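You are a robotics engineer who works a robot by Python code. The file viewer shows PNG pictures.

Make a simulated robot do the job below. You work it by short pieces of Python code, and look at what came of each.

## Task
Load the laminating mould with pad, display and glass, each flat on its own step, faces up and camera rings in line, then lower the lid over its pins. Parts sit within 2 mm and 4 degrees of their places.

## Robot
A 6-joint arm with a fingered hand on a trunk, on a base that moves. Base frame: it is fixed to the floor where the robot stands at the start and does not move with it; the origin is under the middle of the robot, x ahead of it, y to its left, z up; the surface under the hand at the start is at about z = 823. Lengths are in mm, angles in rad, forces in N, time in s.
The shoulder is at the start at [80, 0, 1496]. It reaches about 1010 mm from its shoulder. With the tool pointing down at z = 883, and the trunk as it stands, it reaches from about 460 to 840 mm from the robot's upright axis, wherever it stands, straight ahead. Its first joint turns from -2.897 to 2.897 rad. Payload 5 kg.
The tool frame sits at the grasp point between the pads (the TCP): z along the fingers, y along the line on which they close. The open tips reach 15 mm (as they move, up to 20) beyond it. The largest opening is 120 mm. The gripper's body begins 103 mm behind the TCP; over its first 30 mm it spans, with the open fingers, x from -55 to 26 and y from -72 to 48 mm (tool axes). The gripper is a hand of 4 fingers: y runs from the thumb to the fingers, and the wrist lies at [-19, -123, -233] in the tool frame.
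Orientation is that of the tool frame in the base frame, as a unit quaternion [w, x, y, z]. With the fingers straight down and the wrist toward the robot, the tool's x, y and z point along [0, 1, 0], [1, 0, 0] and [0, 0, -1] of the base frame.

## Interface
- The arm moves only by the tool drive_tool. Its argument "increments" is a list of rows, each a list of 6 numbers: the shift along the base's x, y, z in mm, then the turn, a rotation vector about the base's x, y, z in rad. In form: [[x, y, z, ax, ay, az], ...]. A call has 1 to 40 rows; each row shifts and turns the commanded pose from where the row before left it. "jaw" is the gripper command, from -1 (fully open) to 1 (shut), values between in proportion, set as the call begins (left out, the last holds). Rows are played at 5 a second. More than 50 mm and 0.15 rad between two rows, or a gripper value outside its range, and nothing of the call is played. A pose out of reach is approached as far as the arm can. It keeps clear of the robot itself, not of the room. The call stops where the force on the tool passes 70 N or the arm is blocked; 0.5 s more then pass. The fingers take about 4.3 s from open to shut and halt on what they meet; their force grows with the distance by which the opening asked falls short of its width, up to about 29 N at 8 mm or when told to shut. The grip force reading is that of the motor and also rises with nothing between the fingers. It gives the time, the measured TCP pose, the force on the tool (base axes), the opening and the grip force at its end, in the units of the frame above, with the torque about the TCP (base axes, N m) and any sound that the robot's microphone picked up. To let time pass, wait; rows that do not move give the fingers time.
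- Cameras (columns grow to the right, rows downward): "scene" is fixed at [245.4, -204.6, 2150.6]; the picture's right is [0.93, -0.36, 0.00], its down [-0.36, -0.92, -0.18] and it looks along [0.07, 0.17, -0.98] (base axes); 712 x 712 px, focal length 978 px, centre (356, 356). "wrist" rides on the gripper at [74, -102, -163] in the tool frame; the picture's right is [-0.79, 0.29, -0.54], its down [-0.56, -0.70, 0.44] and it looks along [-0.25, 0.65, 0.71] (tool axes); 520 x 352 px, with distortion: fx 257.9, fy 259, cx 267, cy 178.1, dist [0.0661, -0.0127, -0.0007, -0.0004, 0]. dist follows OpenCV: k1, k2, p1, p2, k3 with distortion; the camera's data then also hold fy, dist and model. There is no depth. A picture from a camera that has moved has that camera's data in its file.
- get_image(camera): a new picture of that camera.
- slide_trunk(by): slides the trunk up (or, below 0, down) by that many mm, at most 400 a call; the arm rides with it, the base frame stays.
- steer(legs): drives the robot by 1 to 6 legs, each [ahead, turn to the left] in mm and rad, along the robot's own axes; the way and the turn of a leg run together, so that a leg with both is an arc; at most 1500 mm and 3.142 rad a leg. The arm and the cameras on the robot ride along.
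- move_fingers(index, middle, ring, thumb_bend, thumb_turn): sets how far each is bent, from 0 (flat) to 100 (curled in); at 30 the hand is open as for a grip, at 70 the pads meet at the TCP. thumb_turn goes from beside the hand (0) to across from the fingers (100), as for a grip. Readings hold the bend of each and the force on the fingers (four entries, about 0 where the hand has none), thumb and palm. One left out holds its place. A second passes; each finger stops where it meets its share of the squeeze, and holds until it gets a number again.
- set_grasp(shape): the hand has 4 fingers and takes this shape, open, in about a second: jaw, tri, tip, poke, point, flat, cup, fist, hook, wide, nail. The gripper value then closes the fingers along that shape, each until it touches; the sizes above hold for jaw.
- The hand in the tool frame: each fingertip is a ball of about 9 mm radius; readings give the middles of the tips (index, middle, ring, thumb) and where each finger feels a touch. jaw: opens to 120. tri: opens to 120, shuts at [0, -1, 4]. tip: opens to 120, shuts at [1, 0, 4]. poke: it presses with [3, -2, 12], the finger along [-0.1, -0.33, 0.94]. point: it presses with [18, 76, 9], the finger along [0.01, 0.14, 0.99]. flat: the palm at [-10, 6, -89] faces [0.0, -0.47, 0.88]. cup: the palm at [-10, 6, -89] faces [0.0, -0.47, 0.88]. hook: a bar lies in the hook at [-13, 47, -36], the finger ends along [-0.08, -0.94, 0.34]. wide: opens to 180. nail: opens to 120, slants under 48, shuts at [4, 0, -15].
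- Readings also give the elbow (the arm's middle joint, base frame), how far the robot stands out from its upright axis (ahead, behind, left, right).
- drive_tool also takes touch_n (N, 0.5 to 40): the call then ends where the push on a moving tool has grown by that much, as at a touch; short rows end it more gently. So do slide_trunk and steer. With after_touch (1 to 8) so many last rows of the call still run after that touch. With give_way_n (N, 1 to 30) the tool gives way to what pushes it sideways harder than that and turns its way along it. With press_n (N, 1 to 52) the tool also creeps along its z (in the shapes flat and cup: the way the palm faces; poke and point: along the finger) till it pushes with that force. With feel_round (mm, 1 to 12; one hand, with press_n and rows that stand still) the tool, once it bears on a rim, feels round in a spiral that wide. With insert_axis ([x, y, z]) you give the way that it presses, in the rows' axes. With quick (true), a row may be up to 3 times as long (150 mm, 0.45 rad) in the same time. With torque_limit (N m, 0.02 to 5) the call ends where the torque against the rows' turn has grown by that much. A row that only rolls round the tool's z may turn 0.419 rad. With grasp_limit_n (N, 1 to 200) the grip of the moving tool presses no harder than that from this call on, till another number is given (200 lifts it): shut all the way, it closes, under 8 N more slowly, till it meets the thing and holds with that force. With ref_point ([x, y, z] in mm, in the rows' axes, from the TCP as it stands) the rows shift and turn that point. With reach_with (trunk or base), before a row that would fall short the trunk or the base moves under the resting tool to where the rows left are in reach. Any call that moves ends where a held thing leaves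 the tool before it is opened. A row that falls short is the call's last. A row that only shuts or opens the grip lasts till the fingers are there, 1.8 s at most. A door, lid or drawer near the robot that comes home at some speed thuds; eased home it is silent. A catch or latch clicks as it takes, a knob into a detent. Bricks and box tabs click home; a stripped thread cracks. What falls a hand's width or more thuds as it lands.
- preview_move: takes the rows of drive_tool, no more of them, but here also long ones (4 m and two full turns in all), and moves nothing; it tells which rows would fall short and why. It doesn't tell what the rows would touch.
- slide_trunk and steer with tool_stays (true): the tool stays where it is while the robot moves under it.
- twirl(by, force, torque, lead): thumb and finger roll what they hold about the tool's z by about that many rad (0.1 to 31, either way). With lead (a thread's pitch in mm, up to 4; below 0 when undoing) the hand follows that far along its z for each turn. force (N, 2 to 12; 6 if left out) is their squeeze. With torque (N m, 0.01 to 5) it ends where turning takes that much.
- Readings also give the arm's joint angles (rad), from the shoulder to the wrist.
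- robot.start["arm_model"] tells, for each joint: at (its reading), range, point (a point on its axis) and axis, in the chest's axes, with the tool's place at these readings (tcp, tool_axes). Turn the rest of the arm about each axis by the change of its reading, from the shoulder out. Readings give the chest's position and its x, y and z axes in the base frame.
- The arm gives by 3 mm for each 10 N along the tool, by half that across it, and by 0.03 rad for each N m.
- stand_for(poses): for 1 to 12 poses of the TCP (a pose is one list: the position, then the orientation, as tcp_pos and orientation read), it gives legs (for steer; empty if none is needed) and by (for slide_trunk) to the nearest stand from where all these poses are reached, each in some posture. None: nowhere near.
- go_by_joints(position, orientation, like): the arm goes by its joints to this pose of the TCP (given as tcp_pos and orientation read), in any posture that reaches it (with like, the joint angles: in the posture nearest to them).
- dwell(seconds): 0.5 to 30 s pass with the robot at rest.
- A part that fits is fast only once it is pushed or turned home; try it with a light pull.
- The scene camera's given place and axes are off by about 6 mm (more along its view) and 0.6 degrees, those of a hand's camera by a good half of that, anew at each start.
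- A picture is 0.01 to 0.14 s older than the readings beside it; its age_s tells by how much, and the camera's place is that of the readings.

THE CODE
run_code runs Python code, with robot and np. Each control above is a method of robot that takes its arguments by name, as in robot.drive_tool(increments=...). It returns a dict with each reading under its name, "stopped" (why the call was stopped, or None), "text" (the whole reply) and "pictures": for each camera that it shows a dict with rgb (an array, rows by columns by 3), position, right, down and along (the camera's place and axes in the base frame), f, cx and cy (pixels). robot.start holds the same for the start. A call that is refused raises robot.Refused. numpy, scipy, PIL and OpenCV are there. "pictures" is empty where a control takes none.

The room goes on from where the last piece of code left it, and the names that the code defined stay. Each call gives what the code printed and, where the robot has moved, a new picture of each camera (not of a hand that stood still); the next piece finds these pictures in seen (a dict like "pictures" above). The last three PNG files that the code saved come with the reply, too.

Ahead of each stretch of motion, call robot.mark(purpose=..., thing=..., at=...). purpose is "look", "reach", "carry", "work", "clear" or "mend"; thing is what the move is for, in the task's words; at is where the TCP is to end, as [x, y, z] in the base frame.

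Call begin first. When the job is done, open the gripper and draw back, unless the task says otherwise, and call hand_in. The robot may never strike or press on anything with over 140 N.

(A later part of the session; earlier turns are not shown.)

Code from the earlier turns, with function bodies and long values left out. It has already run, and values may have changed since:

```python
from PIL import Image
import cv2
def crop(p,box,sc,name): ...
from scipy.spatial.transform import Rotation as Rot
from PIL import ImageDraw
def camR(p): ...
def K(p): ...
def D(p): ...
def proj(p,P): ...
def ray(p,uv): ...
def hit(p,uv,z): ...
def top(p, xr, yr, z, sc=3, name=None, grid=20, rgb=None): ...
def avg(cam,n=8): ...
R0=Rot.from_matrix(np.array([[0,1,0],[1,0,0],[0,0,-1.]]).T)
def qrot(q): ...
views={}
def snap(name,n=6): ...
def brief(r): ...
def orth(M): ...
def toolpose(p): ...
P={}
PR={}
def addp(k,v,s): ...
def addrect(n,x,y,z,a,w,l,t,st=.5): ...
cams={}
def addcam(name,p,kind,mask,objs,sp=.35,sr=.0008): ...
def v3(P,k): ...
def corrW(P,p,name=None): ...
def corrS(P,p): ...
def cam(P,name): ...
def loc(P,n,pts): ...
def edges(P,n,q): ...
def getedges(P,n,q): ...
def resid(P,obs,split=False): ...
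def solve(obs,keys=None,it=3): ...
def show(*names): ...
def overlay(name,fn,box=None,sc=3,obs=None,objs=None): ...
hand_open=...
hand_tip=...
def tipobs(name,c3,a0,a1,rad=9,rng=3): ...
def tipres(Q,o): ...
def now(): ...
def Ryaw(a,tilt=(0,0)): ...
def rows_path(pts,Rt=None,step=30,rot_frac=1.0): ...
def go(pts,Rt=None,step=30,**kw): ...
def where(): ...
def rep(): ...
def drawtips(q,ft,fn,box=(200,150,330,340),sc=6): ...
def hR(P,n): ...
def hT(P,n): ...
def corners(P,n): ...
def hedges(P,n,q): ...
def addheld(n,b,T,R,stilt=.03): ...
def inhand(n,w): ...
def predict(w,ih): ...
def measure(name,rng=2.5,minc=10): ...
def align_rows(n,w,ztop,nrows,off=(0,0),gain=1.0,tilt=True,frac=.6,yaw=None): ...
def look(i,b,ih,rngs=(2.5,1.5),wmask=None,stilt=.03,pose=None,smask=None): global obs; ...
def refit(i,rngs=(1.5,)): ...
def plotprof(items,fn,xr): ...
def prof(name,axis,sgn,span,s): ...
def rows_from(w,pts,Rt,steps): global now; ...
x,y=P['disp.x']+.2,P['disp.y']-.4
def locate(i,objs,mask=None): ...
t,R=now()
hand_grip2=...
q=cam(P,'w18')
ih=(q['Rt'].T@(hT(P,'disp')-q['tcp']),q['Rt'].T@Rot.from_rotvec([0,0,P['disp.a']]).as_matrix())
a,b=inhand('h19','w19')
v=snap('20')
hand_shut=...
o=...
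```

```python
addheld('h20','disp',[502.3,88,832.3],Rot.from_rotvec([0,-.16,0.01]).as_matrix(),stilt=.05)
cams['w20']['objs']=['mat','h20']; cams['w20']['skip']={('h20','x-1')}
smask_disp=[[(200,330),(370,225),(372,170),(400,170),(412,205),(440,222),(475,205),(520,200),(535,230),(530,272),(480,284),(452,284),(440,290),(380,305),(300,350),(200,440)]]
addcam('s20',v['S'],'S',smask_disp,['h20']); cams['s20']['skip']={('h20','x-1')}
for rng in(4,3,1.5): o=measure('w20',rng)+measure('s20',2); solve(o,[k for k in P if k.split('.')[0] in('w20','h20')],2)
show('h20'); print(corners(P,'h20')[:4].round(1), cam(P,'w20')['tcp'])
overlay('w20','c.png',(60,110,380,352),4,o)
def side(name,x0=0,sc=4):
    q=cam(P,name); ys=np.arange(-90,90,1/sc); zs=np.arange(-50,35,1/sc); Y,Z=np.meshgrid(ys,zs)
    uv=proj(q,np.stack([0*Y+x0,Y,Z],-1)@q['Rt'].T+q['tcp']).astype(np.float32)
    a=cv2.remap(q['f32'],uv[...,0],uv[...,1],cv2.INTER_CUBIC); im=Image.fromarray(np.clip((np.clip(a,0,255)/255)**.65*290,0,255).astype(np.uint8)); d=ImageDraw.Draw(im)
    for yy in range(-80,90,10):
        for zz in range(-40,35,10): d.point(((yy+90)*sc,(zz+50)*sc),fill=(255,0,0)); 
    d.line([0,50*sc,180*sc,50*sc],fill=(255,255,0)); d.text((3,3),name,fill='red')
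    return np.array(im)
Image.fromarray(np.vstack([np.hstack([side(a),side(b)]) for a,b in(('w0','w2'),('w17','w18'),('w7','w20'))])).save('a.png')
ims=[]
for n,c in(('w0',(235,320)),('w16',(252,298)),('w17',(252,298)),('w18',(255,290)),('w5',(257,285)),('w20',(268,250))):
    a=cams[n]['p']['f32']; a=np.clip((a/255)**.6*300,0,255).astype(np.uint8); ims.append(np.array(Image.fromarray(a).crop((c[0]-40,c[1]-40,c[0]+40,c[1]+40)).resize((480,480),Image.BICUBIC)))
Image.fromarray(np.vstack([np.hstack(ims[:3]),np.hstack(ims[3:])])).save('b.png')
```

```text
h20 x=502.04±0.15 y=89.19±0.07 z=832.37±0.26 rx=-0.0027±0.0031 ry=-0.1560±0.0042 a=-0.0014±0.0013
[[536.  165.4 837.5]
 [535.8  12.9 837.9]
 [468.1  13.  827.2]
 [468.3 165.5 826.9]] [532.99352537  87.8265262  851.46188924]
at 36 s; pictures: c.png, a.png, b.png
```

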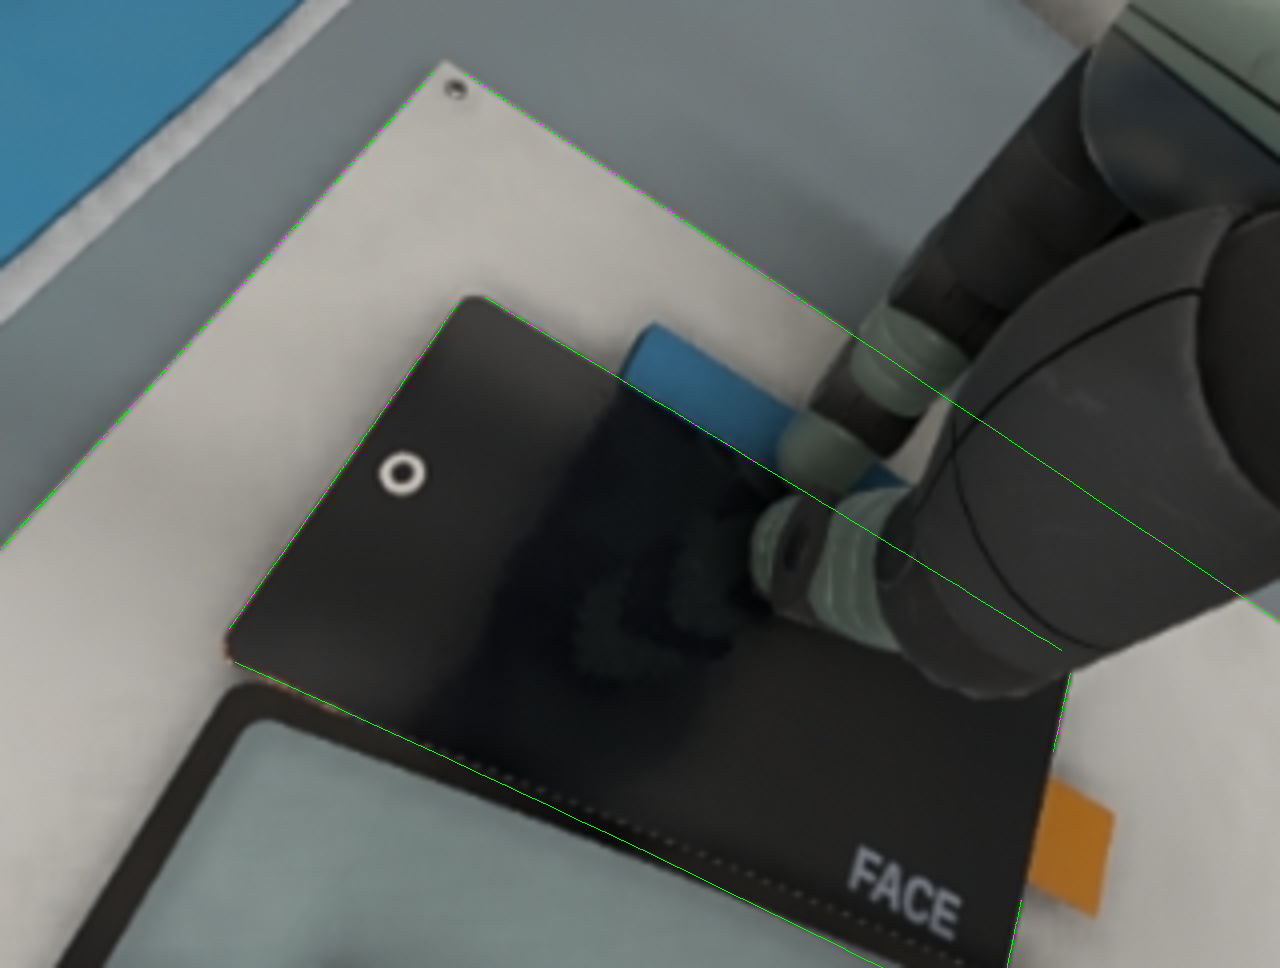

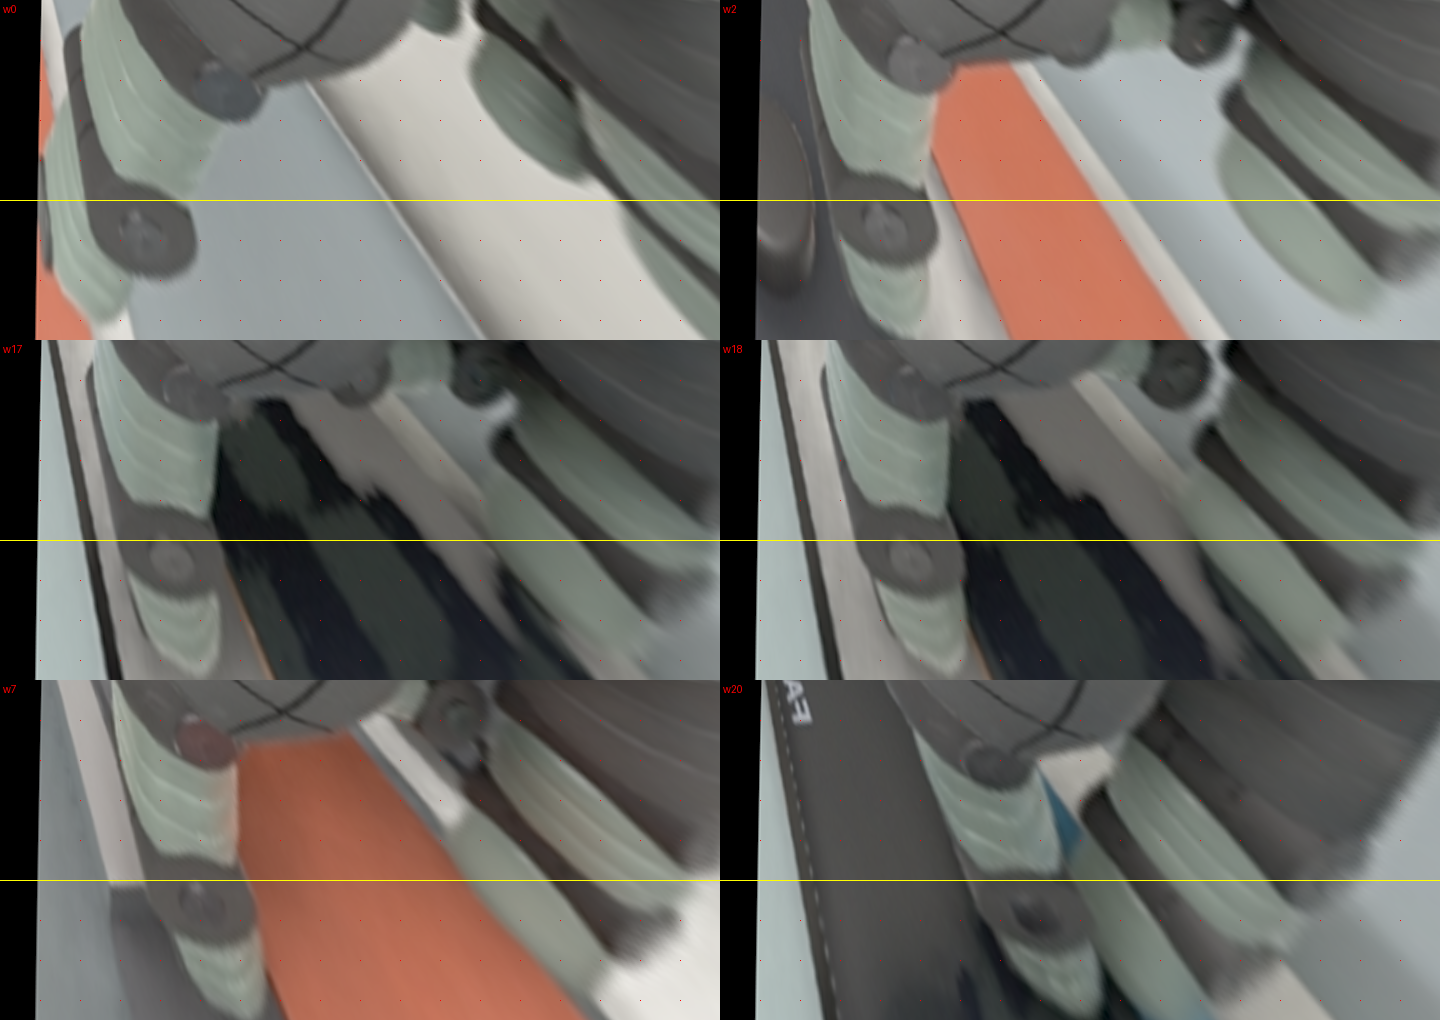

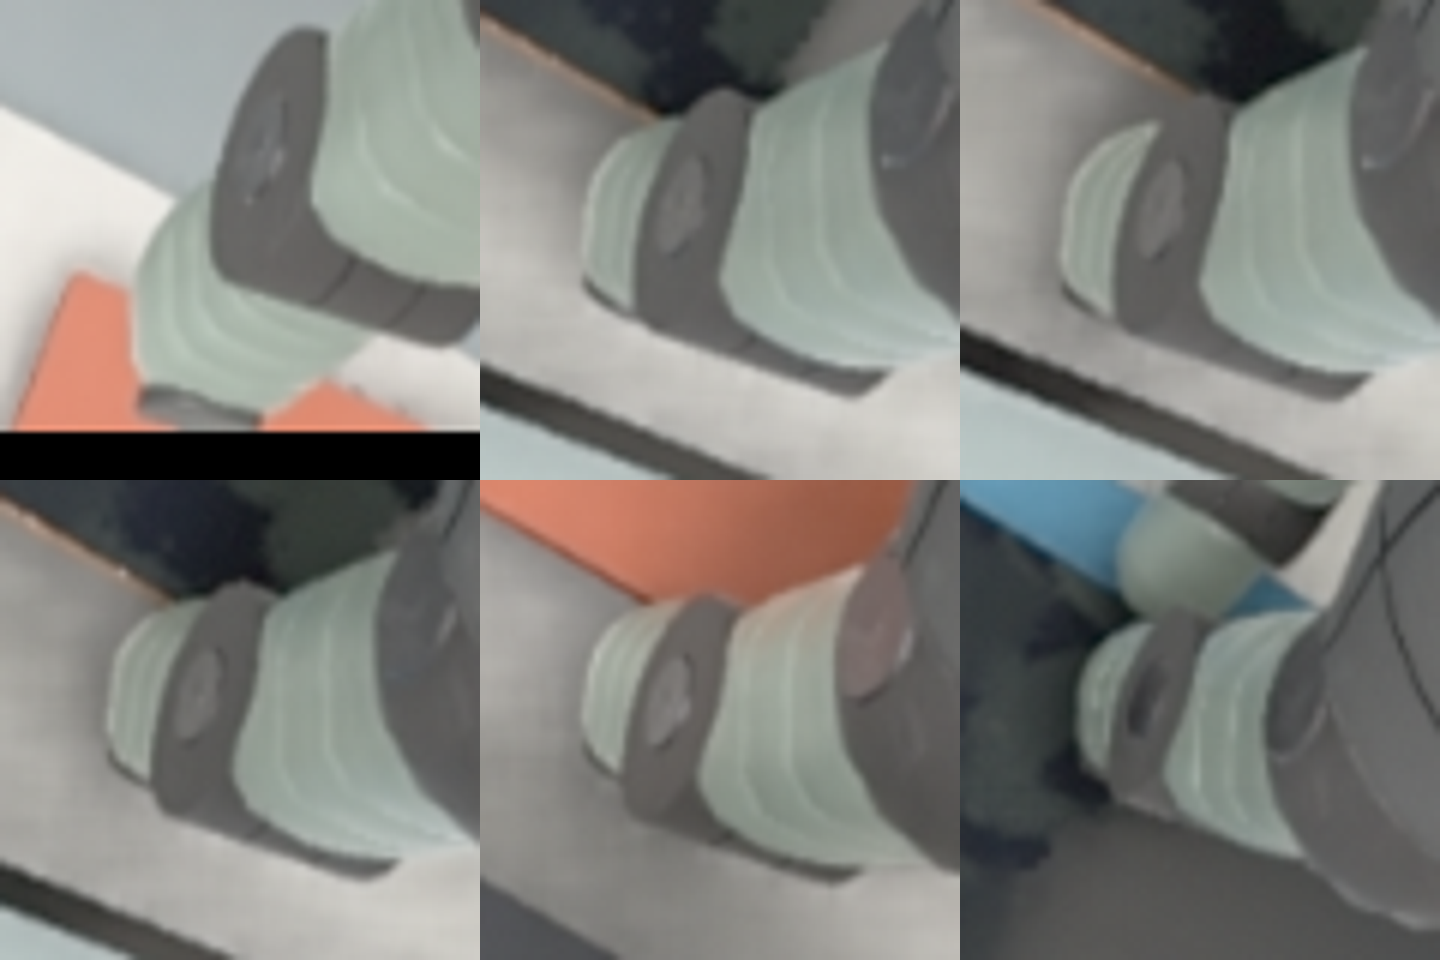

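```python
t,R=now()
print(robot.preview_move(increments=[[0,0,11,0,0,0],[36,1,0,0,0,0],[0,0,-19,0,0,0],[34,0,4,0,0,0],[6,0,0,0,0,0],[6,0,0,0,0,0]])['text'])
robot.mark(purpose="mend",thing="display",at=[568,89,844])
rows=rows_from('w20',[[533,88,862],[567,89,861],[567,89,850]],Ryaw(0),[5.5,2.2,3.7])
print(len(rows))
r=robot.drive_tool(increments=rows,jaw=-1); brief(r); where()
```

```text
every row is in reach
fingertips at the last pose, as now bent (base frame): [[622.0, 92.0, 842.0], [610.0, 77.0, 903.0], [605.0, 56.0, 914.0], [602.0, 89.0, 843.0]]
21
{'stopped': None, 'time': 40.6, 'tcp_pos': [566.7, 89.1, 848.4], 'orientation': [0.001, 0.707, 0.707, 0.0], 'wrist_force': [0.1, -0.5, -0.1], 'ft_torque': [0.0, 0.02, -0.04], 'width': 107.8, 'gripper_force': 0.0, 'finger forces': [0.0, 0.1, 0.0, 0.1, 0.1, 0.0], 'fingertips': [[0.6, 67.0, 3.6], [-12.5, -4.0, -55.0], [-32.4, -7.9, -65.8], [-0.7, -70.2, 2.0]]}
  > joints allow a turn about the tool's z of: [0.873, -0.873]
now [566.34  89.72 848.56] rot [-0.0019  0.0017  0.0003]
at 41 s; pictures: scene, wrist
```

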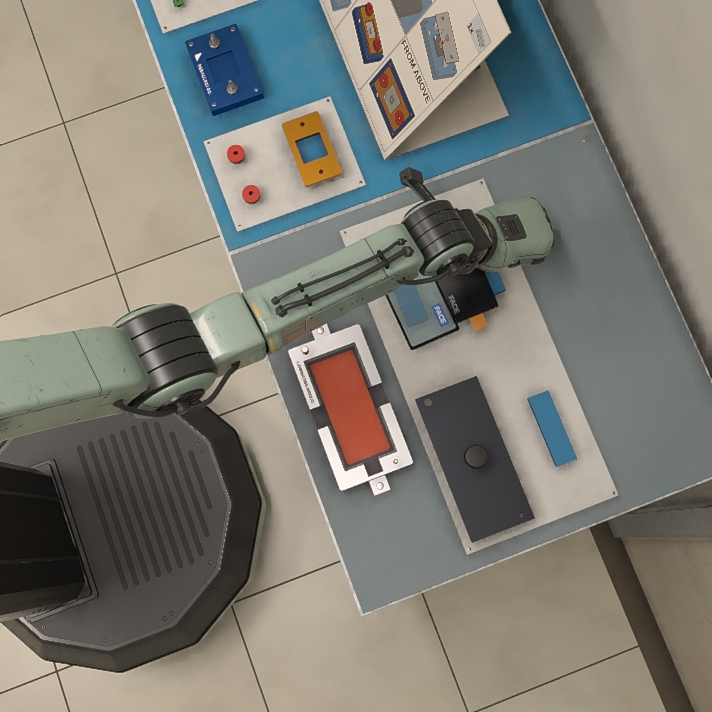

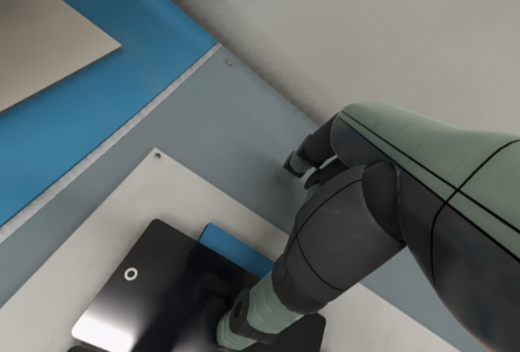

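```python
r=robot.drive_tool(increments=[[0.3,-.3,-1,0,0,0]]*2+[[0,0,-1,0,0,0]]*7,touch_n=2); brief(r); where()
q=locate(21,['mat'],hand_open)
if r['stopped']:
    robot.mark(purpose="mend",thing="display",at=[600,89,848])
    r=robot.drive_tool(increments=[[2,0,.2,0,0,0]]*6,press_n=2.5); brief(r); where()
    q=locate(22,['mat'],hand_open)
    top(corrS(P,views['22']['S']),(380,620),(-40,200),835.4,4,'b.png',20); crop(q,(60,180,360,352),4,'a.png')
```

```text
{'stopped': "stopped in row 9: the force on the tool changed by as much as was asked; the commanded pose now lies on the row's line, as far along as the tool got", 'time': 45.5, 'tcp_pos': [567.2, 89.8, 842.2], 'orientation': [0.0, 0.707, 0.707, 0.0], 'wrist_force': [0.7, -0.4, 1.2], 'ft_torque': [0.01, 0.02, 0.01], 'width': 106.6, 'gripper_force': 0.1, 'finger forces': [0.0, 0.2, 0.1, 0.1, 0.7, 0.0], 'fingertips': [[0.6, 67.0, 3.6], [-12.5, -4.0, -55.0], [-32.4, -7.9, -65.8], [-0.7, -70.2, 2.0]]}
  > touch: [-, -, -, [-0.3, -68.3, 10.4]]
  > joints allow a turn about the tool's z of: [0.873, -0.698]
  > stopped in row 9: the force on the tool changed by as much as was asked; the commanded pose now lies on the row's line, as far along as the tool got
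now [566.21  88.92 843.84] rot [0.0004 0.0032 0.0005]
tcp [566.16  88.71 844.6 ] [-0.0022  0.0048 -0.0006]
{'stopped': None, 'time': 52.7, 'tcp_pos': [579.4, 89.7, 845.4], 'orientation': [-0.002, 0.707, 0.707, -0.002], 'wrist_force': [-0.6, 0.7, 3.7], 'ft_torque': [0.0, 0.2, 0.0], 'width': 103.2, 'gripper_force': 0.0, 'finger forces': [0.0, 0.0, 0.0, 0.0, 3.3, 0.1], 'fingertips': [[0.6, 67.0, 3.6], [-12.5, -4.0, -55.0], [-32.4, -7.9, -65.8], [0.3, -65.5, 2.3]]}
  > touch: [-, -, -, [-0.6, -63.8, 10.4]]
  > joints allow a turn about the tool's z of: [0.698, -0.698]
now [579.5   88.35 843.85] rot [-0.0018  0.0067 -0.0015]
tcp [579.22  88.78 843.45] [-0.002   0.0057 -0.0013]
at 58 s; pictures: scene, wrist, b.png, a.png
```

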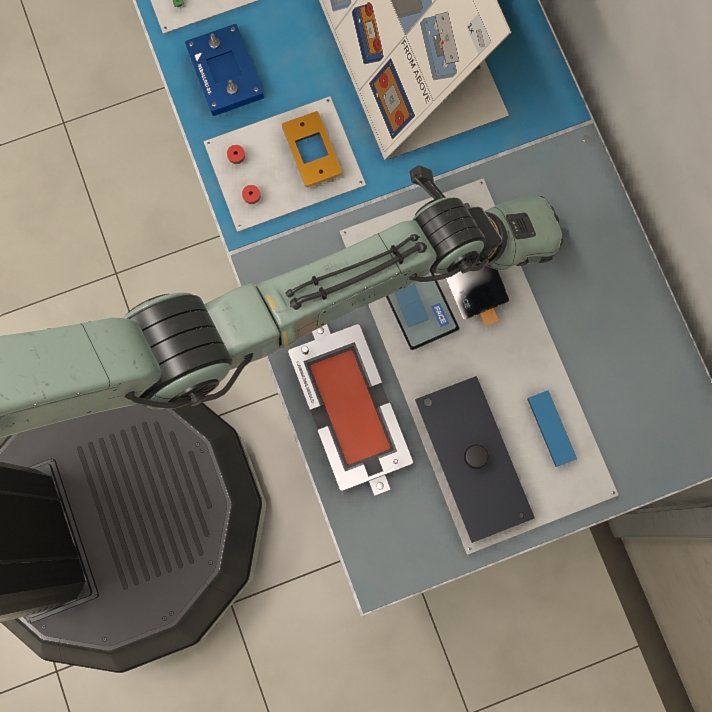

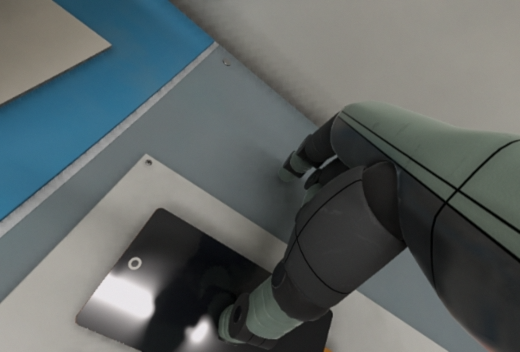

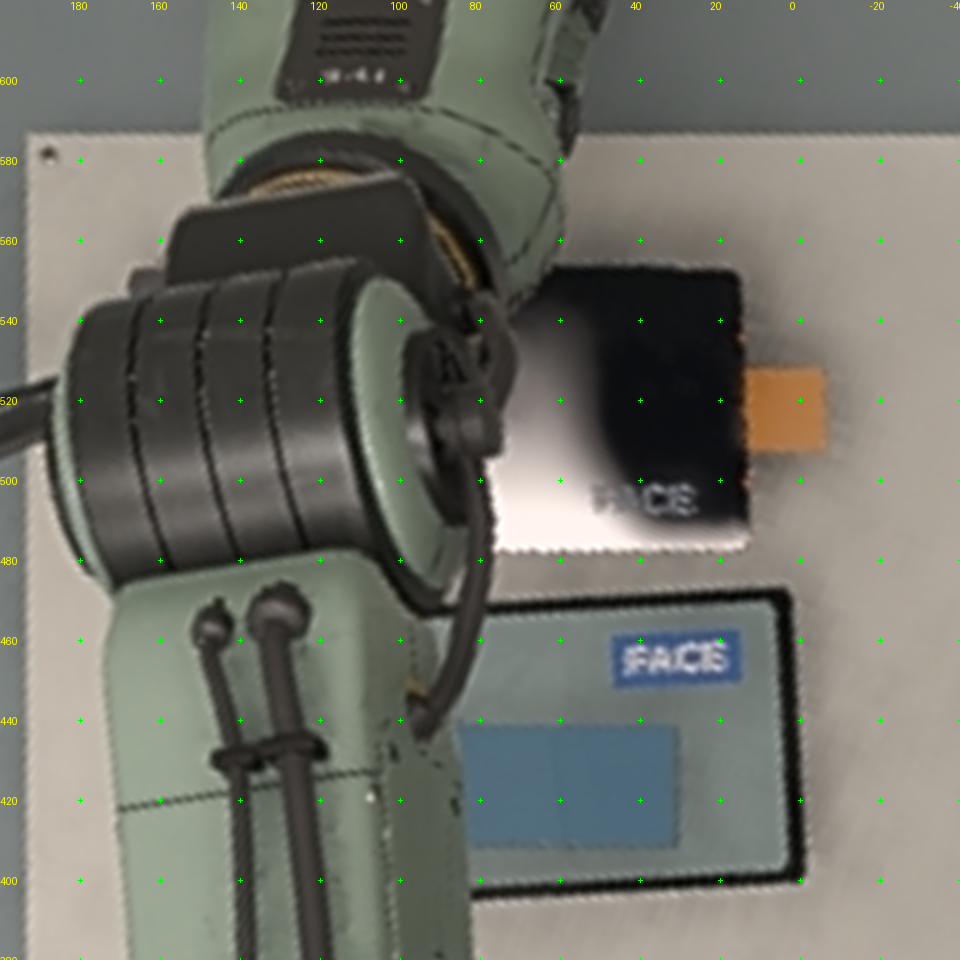

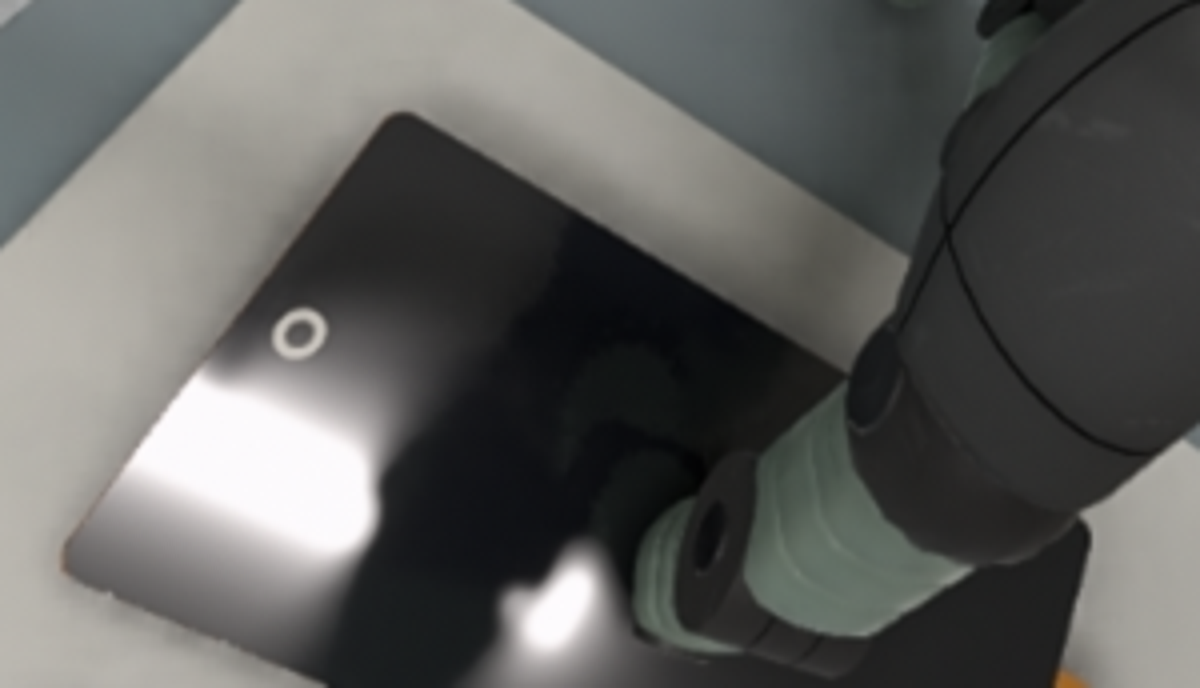

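```python
r=robot.drive_tool(increments=[[2,0,.4,0,0,0]]*5+[[2,0,0,0,0,0]]*4,press_n=2); brief(r); where()
v=snap('23',3)
top(corrS(P,v['S']),(380,620),(-40,200),835.7,4,'b.png',20); crop(v['W'],(60,140,360,352),4,'a.png')
```

```text
{'stopped': None, 'time': 62.4, 'tcp_pos': [597.1, 89.2, 847.7], 'orientation': [-0.002, 0.707, 0.707, -0.002], 'wrist_force': [-1.0, 0.9, 3.4], 'ft_torque': [0.03, 0.25, 0.0], 'width': 101.9, 'gripper_force': 0.1, 'finger forces': [0.0, 0.0, 0.1, 0.1, 3.4, 0.1], 'fingertips': [[0.6, 67.0, 3.6], [-12.5, -4.0, -55.0], [-32.4, -7.9, -65.8], [1.9, -65.8, 1.0]]}
  > touch: [-, -, -, [5.2, -74.1, 11.2]]
  > joints allow a turn about the tool's z of: [0.524, -0.524]
now [596.13  88.97 847.51] rot [-0.0001  0.0059 -0.0001]
at 66 s; pictures: scene, wrist, b.png, a.png
```

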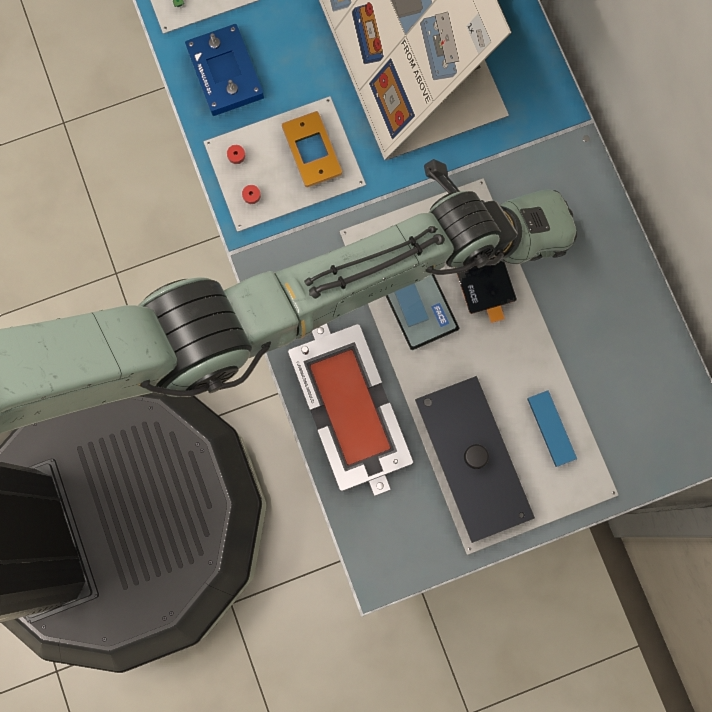

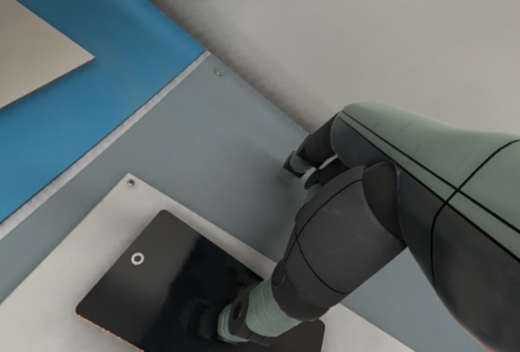

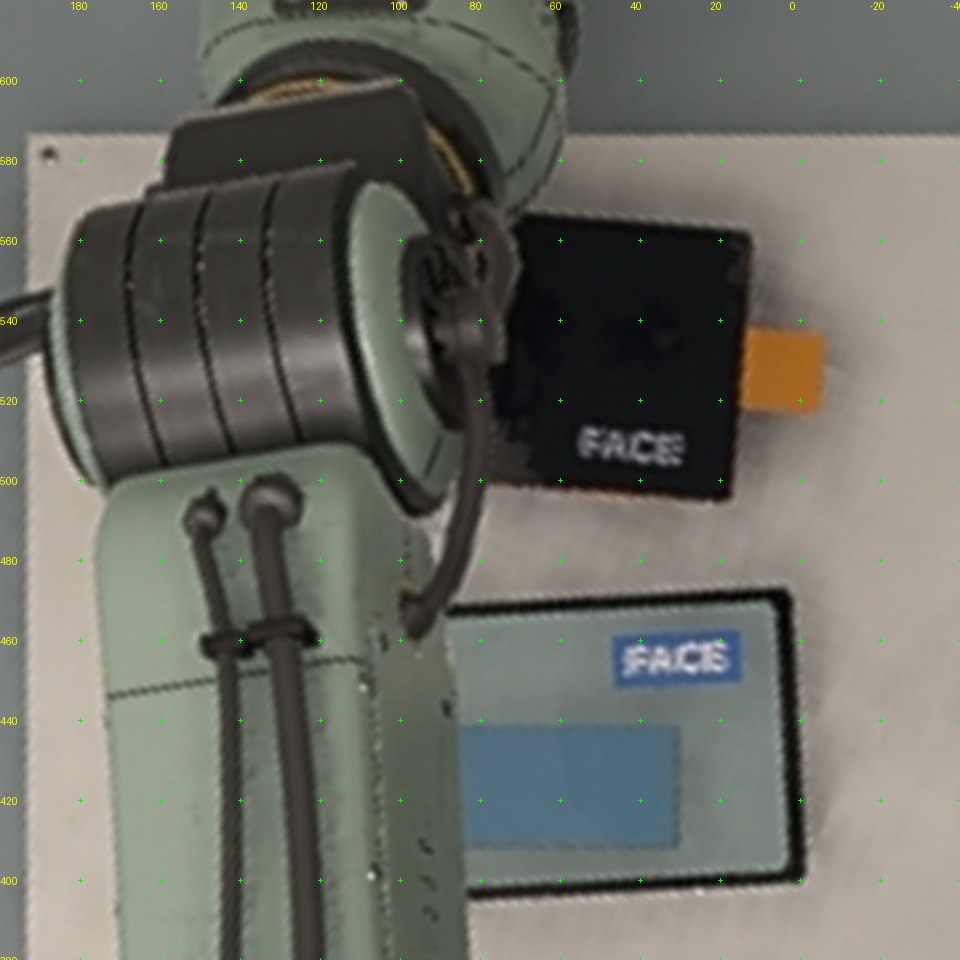

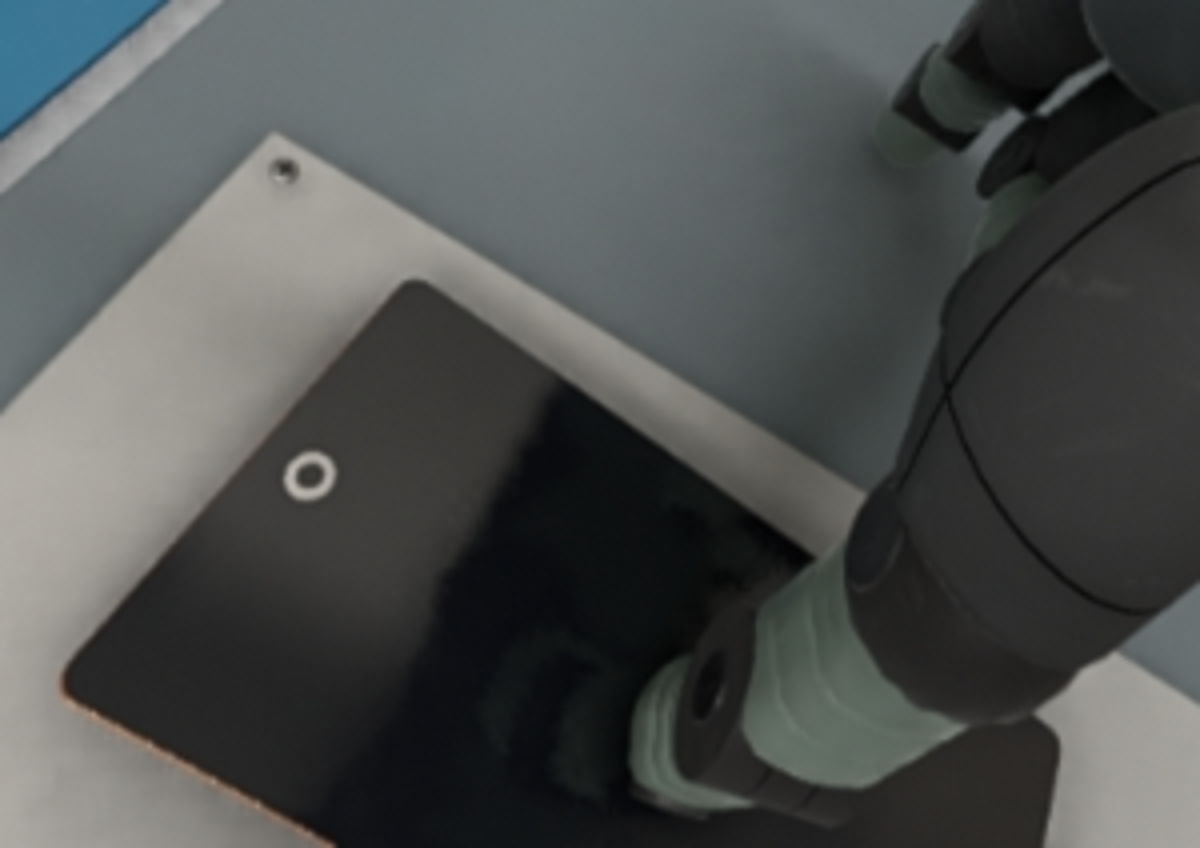

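```python
robot.mark(purpose="mend",thing="display",at=[610,89,848])
r=robot.drive_tool(increments=[[2,0,0,0,0,0]]*7,press_n=1.5); brief(r); where()
v=snap('24',3)
top(corrS(P,v['S']),(380,620),(-40,200),835.7,4,'b.png',20); crop(v['W'],(60,140,360,352),4,'a.png')
```

```text
{'stopped': None, 'time': 68.1, 'tcp_pos': [610.8, 89.5, 849.0], 'orientation': [-0.001, 0.707, 0.708, -0.001], 'wrist_force': [0.4, 0.6, 1.9], 'ft_torque': [0.03, 0.16, 0.03], 'width': 102.9, 'gripper_force': 0.1, 'finger forces': [0.0, 0.1, 0.0, 0.0, 2.3, 0.0], 'fingertips': [[0.6, 67.0, 3.6], [-12.5, -4.0, -55.0], [-32.4, -7.9, -65.8], [0.3, -66.5, 1.3]]}
  > touch: [-, -, -, [4.8, -71.9, 10.9]]
  > joints allow a turn about the tool's z of: [0.349, -0.349]
now [609.88  88.64 848.33] rot [0.0018 0.0053 0.0005]
at 71 s; pictures: scene, wrist, b.png, a.png
```

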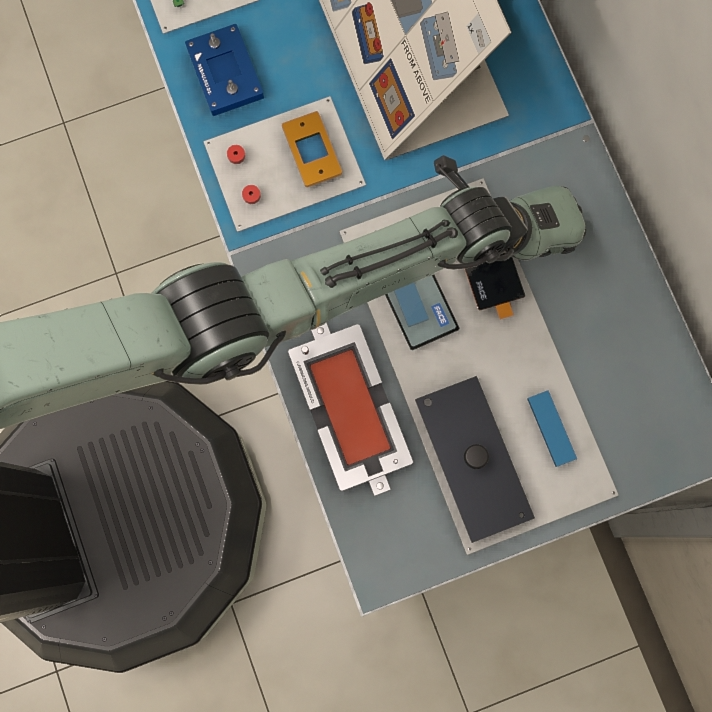

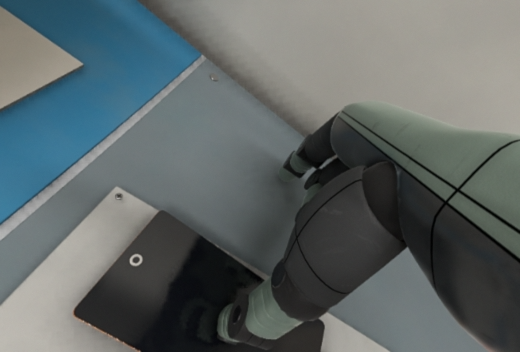

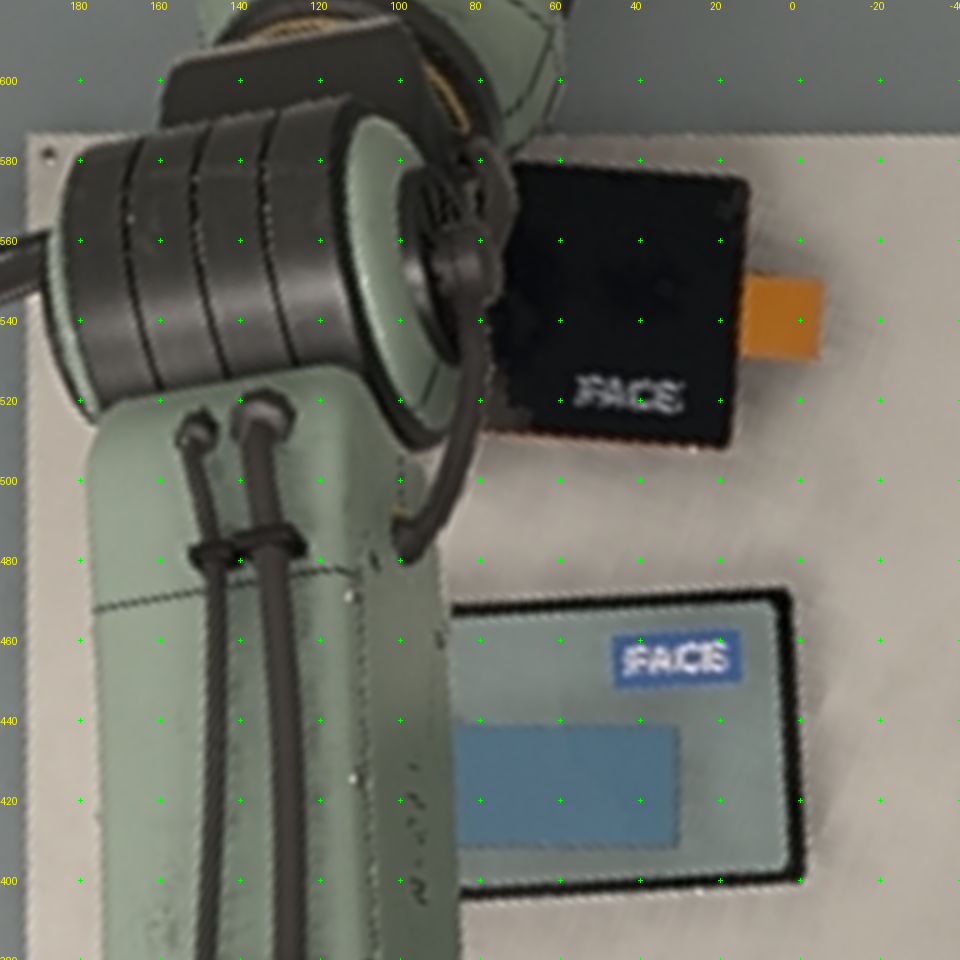

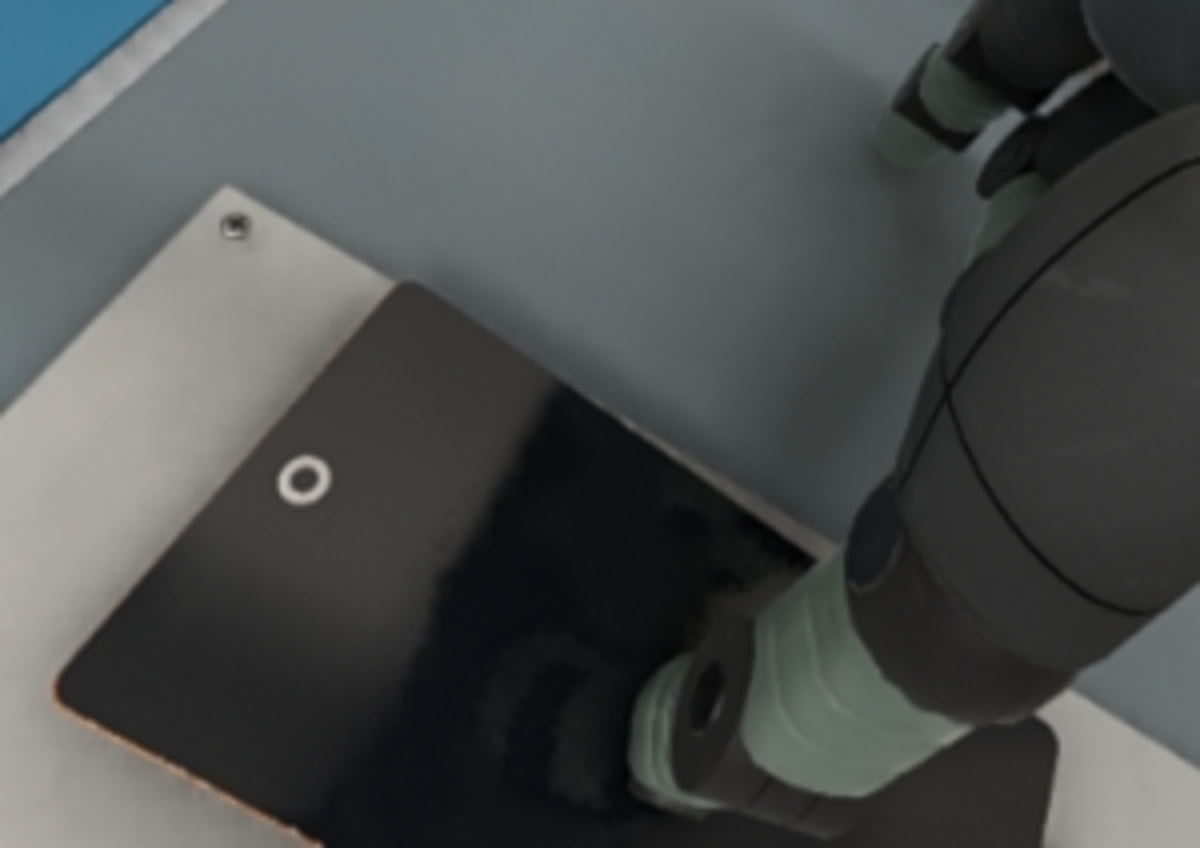

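```python
robot.mark(purpose="mend",thing="display",at=[570,89,856])
r=robot.drive_tool(increments=[[0,0,3,0,0,0],[-2,0,5,0,0,0]]+[[-9.5,0,.5,0,0,-.019]]*4); brief(r); where(); print(r['bend'])
v=snap('25')
addcam('w25',v['W'],'W',hand_open,['mat','h25'],sp=.6,sr=.001); cams['w25']['occ']=['h25']
addheld('h25','disp',[548,91.5,835.74],Rot.from_rotvec([0,0,-.078]).as_matrix(),stilt=.0005); PR['h25.z']=(835.74,.05)
addcam('s25',views['24']['S'],'S',[[(200,330),(380,210),(430,150),(600,180),(590,250),(520,258),(470,275),(380,305),(200,440)]],['h25'])
addcam('w24',views['24']['W'],'W',hand_open,['mat','h25'],sp=.6,sr=.001); cams['w24']['occ']=['h25']
for rng in(4,3,1.5): o=measure('w25',rng)+measure('w24',rng)+measure('s25',2); solve(o,[k for k in P if k.split('.')[0] in('w25','w24','h25')],2)
show('h25')
for n in('w24','w25'): q=cam(P,n); print(n,q['tcp'].round(2),Rot.from_matrix(q['Rt']@R0.as_matrix().T).as_rotvec().round(4))
cams['w21']['objs']=['mat','h20']; cams['w21']['skip']={('h20','x-1')}
for rng in(4,3,1.5): o2=measure('w21',rng); solve(o2,[k for k in P if k.split('.')[0] in('w21',)],2)
q=cam(P,'w21'); print('w21',q['tcp'].round(2),Rot.from_matrix(q['Rt']@R0.as_matrix().T).as_rotvec().round(4))
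overlay('w25','a.png',(60,110,380,352),4,o)
ims=[]
for n in('w0','w21','w22','w24','w25'):
    a=cams[n]['p']['f32']; a=np.clip((a/255)**.6*300,0,255).astype(np.uint8); ims.append(np.array(Image.fromarray(a).crop((205,262,295,352)).resize((360,360),Image.BICUBIC)))
Image.fromarray(np.hstack(ims)).save('b.png')
```

```text
{'stopped': None, 'time': 73.5, 'tcp_pos': [569.9, 88.7, 856.7], 'orientation': [0.001, 0.733, 0.68, 0.002], 'wrist_force': [-0.2, -1.0, -0.3], 'ft_torque': [0.04, 0.04, 0.01], 'width': 111.2, 'gripper_force': 0.1, 'finger forces': [0.1, 0.0, 0.0, 0.1, 0.0, 0.0], 'fingertips': [[0.6, 67.0, 3.6], [-12.5, -4.0, -55.0], [-32.4, -7.9, -65.8], [-0.5, -68.7, 1.5]]}
  > joints allow a turn about the tool's z of: [0.873, -0.873]
now [571.95  89.5  857.62] rot [ 0.0019 -0.0006 -0.0744]
[31.0, 93.0, 95.0, 24.0, 97.0]
h25 x=547.10±0.05 y=90.87±0.04 z=835.7447±0.0492 rx=-0.0003±0.0005 ry=0.0003±0.0005 a=-0.0732±0.0007
w24 [610.53  88.71 847.55] [0.0017 0.0058 0.002 ]
w25 [571.47  88.89 857.43] [ 0.0015 -0.0014 -0.0728]
w21 [566.15  88.7  844.62] [-0.002   0.0049 -0.0005]
at 79 s; pictures: scene, wrist, a.png, b.png
```

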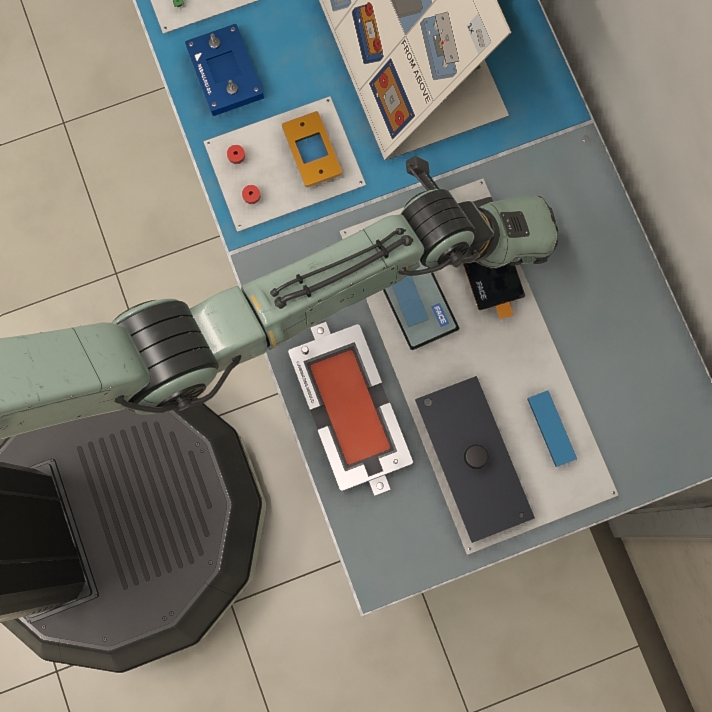

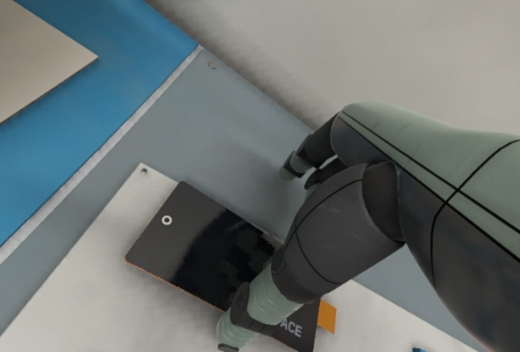

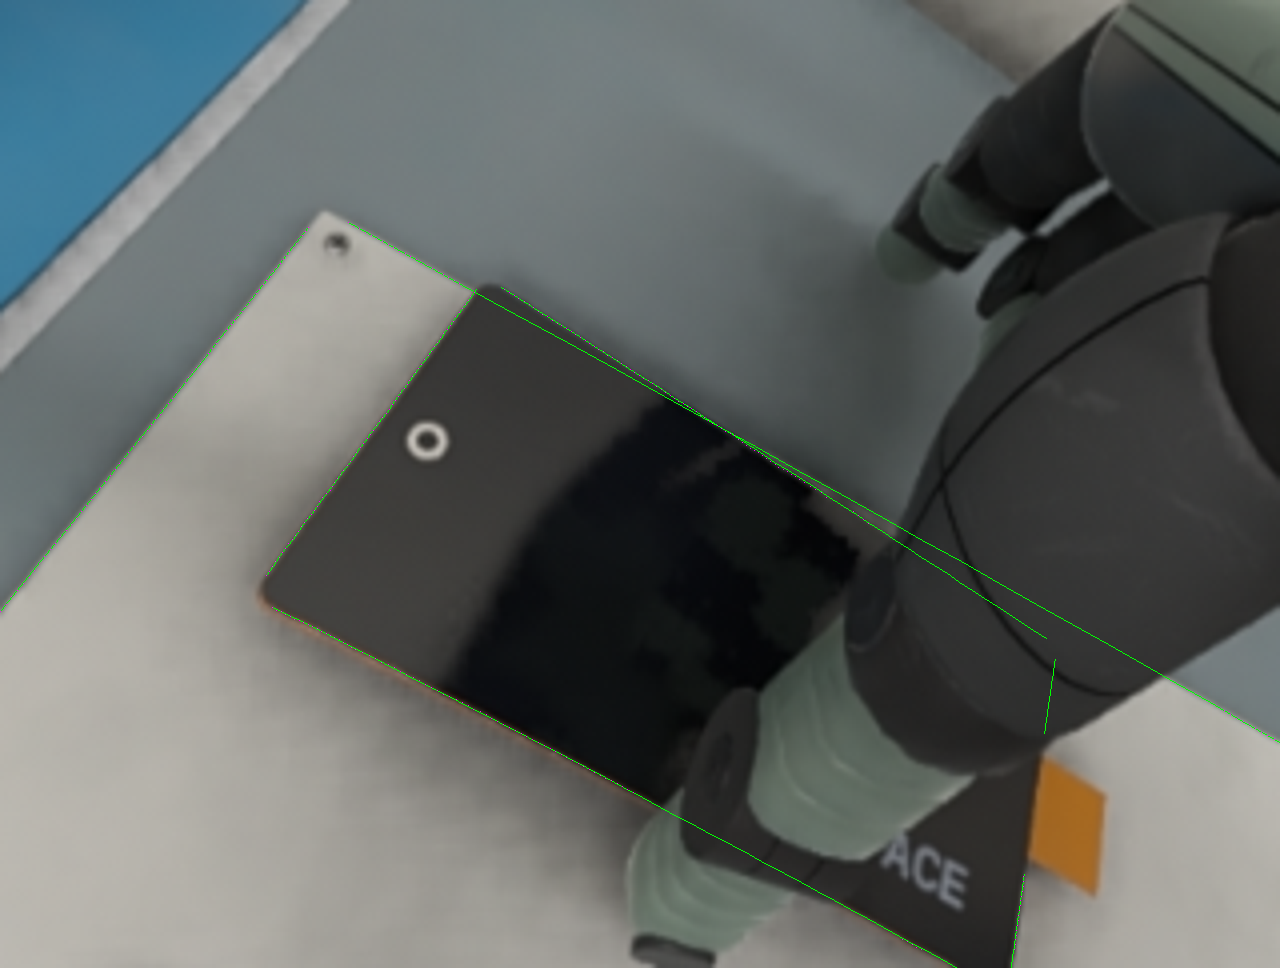

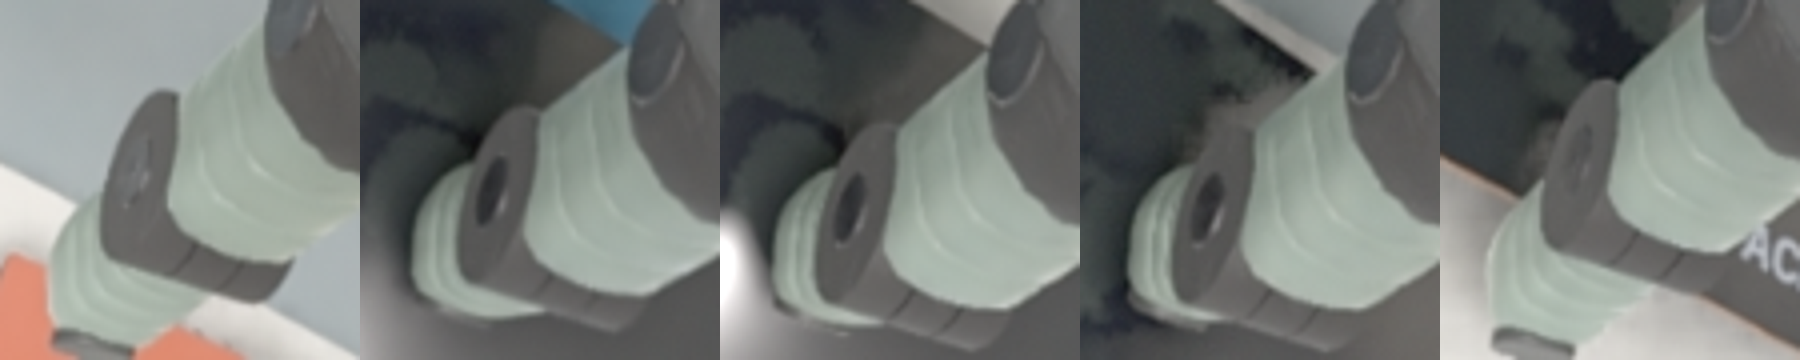

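```python
def toolpt(name,uv,x0):
    q=cam(P,name); d=q['Rt'].T@ray(q,[uv])[0]; o=q['Rt'].T@(q['position']-q['tcp']); return o+d*(x0-o[0])/d[0]
for x0 in(10,12):
  for n,uv,tip in(('w0',(238.2,305.3),(-69.6,2.2)),('w24',(237,312.8),(-66,1.5)),('w17',(244.8,293.8),(-49,3.9)),('w18',(247.3,284.8),(-43.1,3.9)),('w5',(247.8,281.5),(-40,3.7)),('w20',(258,246.5),(-10,4))):
    k=toolpt(n,uv,x0); d=np.array(tip)-k[1:]; print(x0,n,k.round(1),'len',np.linalg.norm(d).round(1),'inward lean deg',np.degrees(np.arctan2(d[0],d[1])).round(1))
ims=[]
for n,c,tip in(('w25',(305,160),(0,67,3.6)),('w2',(295,172),(0,51.1,5.5)),('w15',(295,180),(0,43,4.9)),('w18',(295,180),(0,41.6,4.5)),('w14',(295,180),(0,38,4.7)),('w20',(280,208),(0,9,4.7))):
    a=cams[n]['p']['f32']; a=np.clip((a/255)**.6*330,0,255).astype(np.uint8); im=Image.fromarray(a).crop((c[0]-30,c[1]-30,c[0]+30,c[1]+30)).resize((480,480),Image.BICUBIC); d=ImageDraw.Draw(im); q=cam(P,n)
    for ang,col in((-30,'blue'),(-15,'cyan'),(0,'red'),(15,'yellow'),(30,'white')):
        k=np.array(tip)+16*np.array([0,np.sin(np.radians(ang)),-np.cos(np.radians(ang))]); uv=proj(q,np.array([k+[9,0,0],k-[9,0,0]])@q['Rt'].T+q['tcp']); d.line([tuple(x) for x in (uv+.5-np.array(c)+30)*8],fill=col)
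    u=(proj(q,q['Rt']@np.array(tip)+q['tcp'])+.5-np.array(c)+30)*8; d.ellipse([*(u-3),*(u+3)],fill='red'); ims.append(np.array(im))
Image.fromarray(np.vstack([np.hstack(ims[:3]),np.hstack(ims[3:])])).save('b.png')
```

```text
10 w0 [ 10.  -61.7 -14.5] len 18.4 inward lean deg -25.4
10 w24 [ 10.  -65.8 -16.3] len 17.8 inward lean deg -0.6
10 w17 [ 10.  -55.7 -17.9] len 22.8 inward lean deg 17.2
10 w18 [ 10.  -50.4 -17.1] len 22.2 inward lean deg 19.2
10 w5 [ 10.  -48.3 -16.2] len 21.5 inward lean deg 22.6
10 w20 [ 10.  -23.6 -13. ] len 21.8 inward lean deg 38.7
12 w0 [ 12. -63. -19.] len 22.2 inward lean deg -17.3
12 w24 [ 12.  -67.  -20.8] len 22.3 inward lean deg 2.5
12 w17 [ 12.  -57.2 -22.3] len 27.5 inward lean deg 17.4
12 w18 [ 12.  -52.1 -21.5] len 27.0 inward lean deg 19.4
12 w5 [ 12.  -50.  -20.7] len 26.3 inward lean deg 22.3
12 w20 [ 12.  -26.1 -17.6] len 27.0 inward lean deg 36.7
at 79 s; pictures: b.png
```

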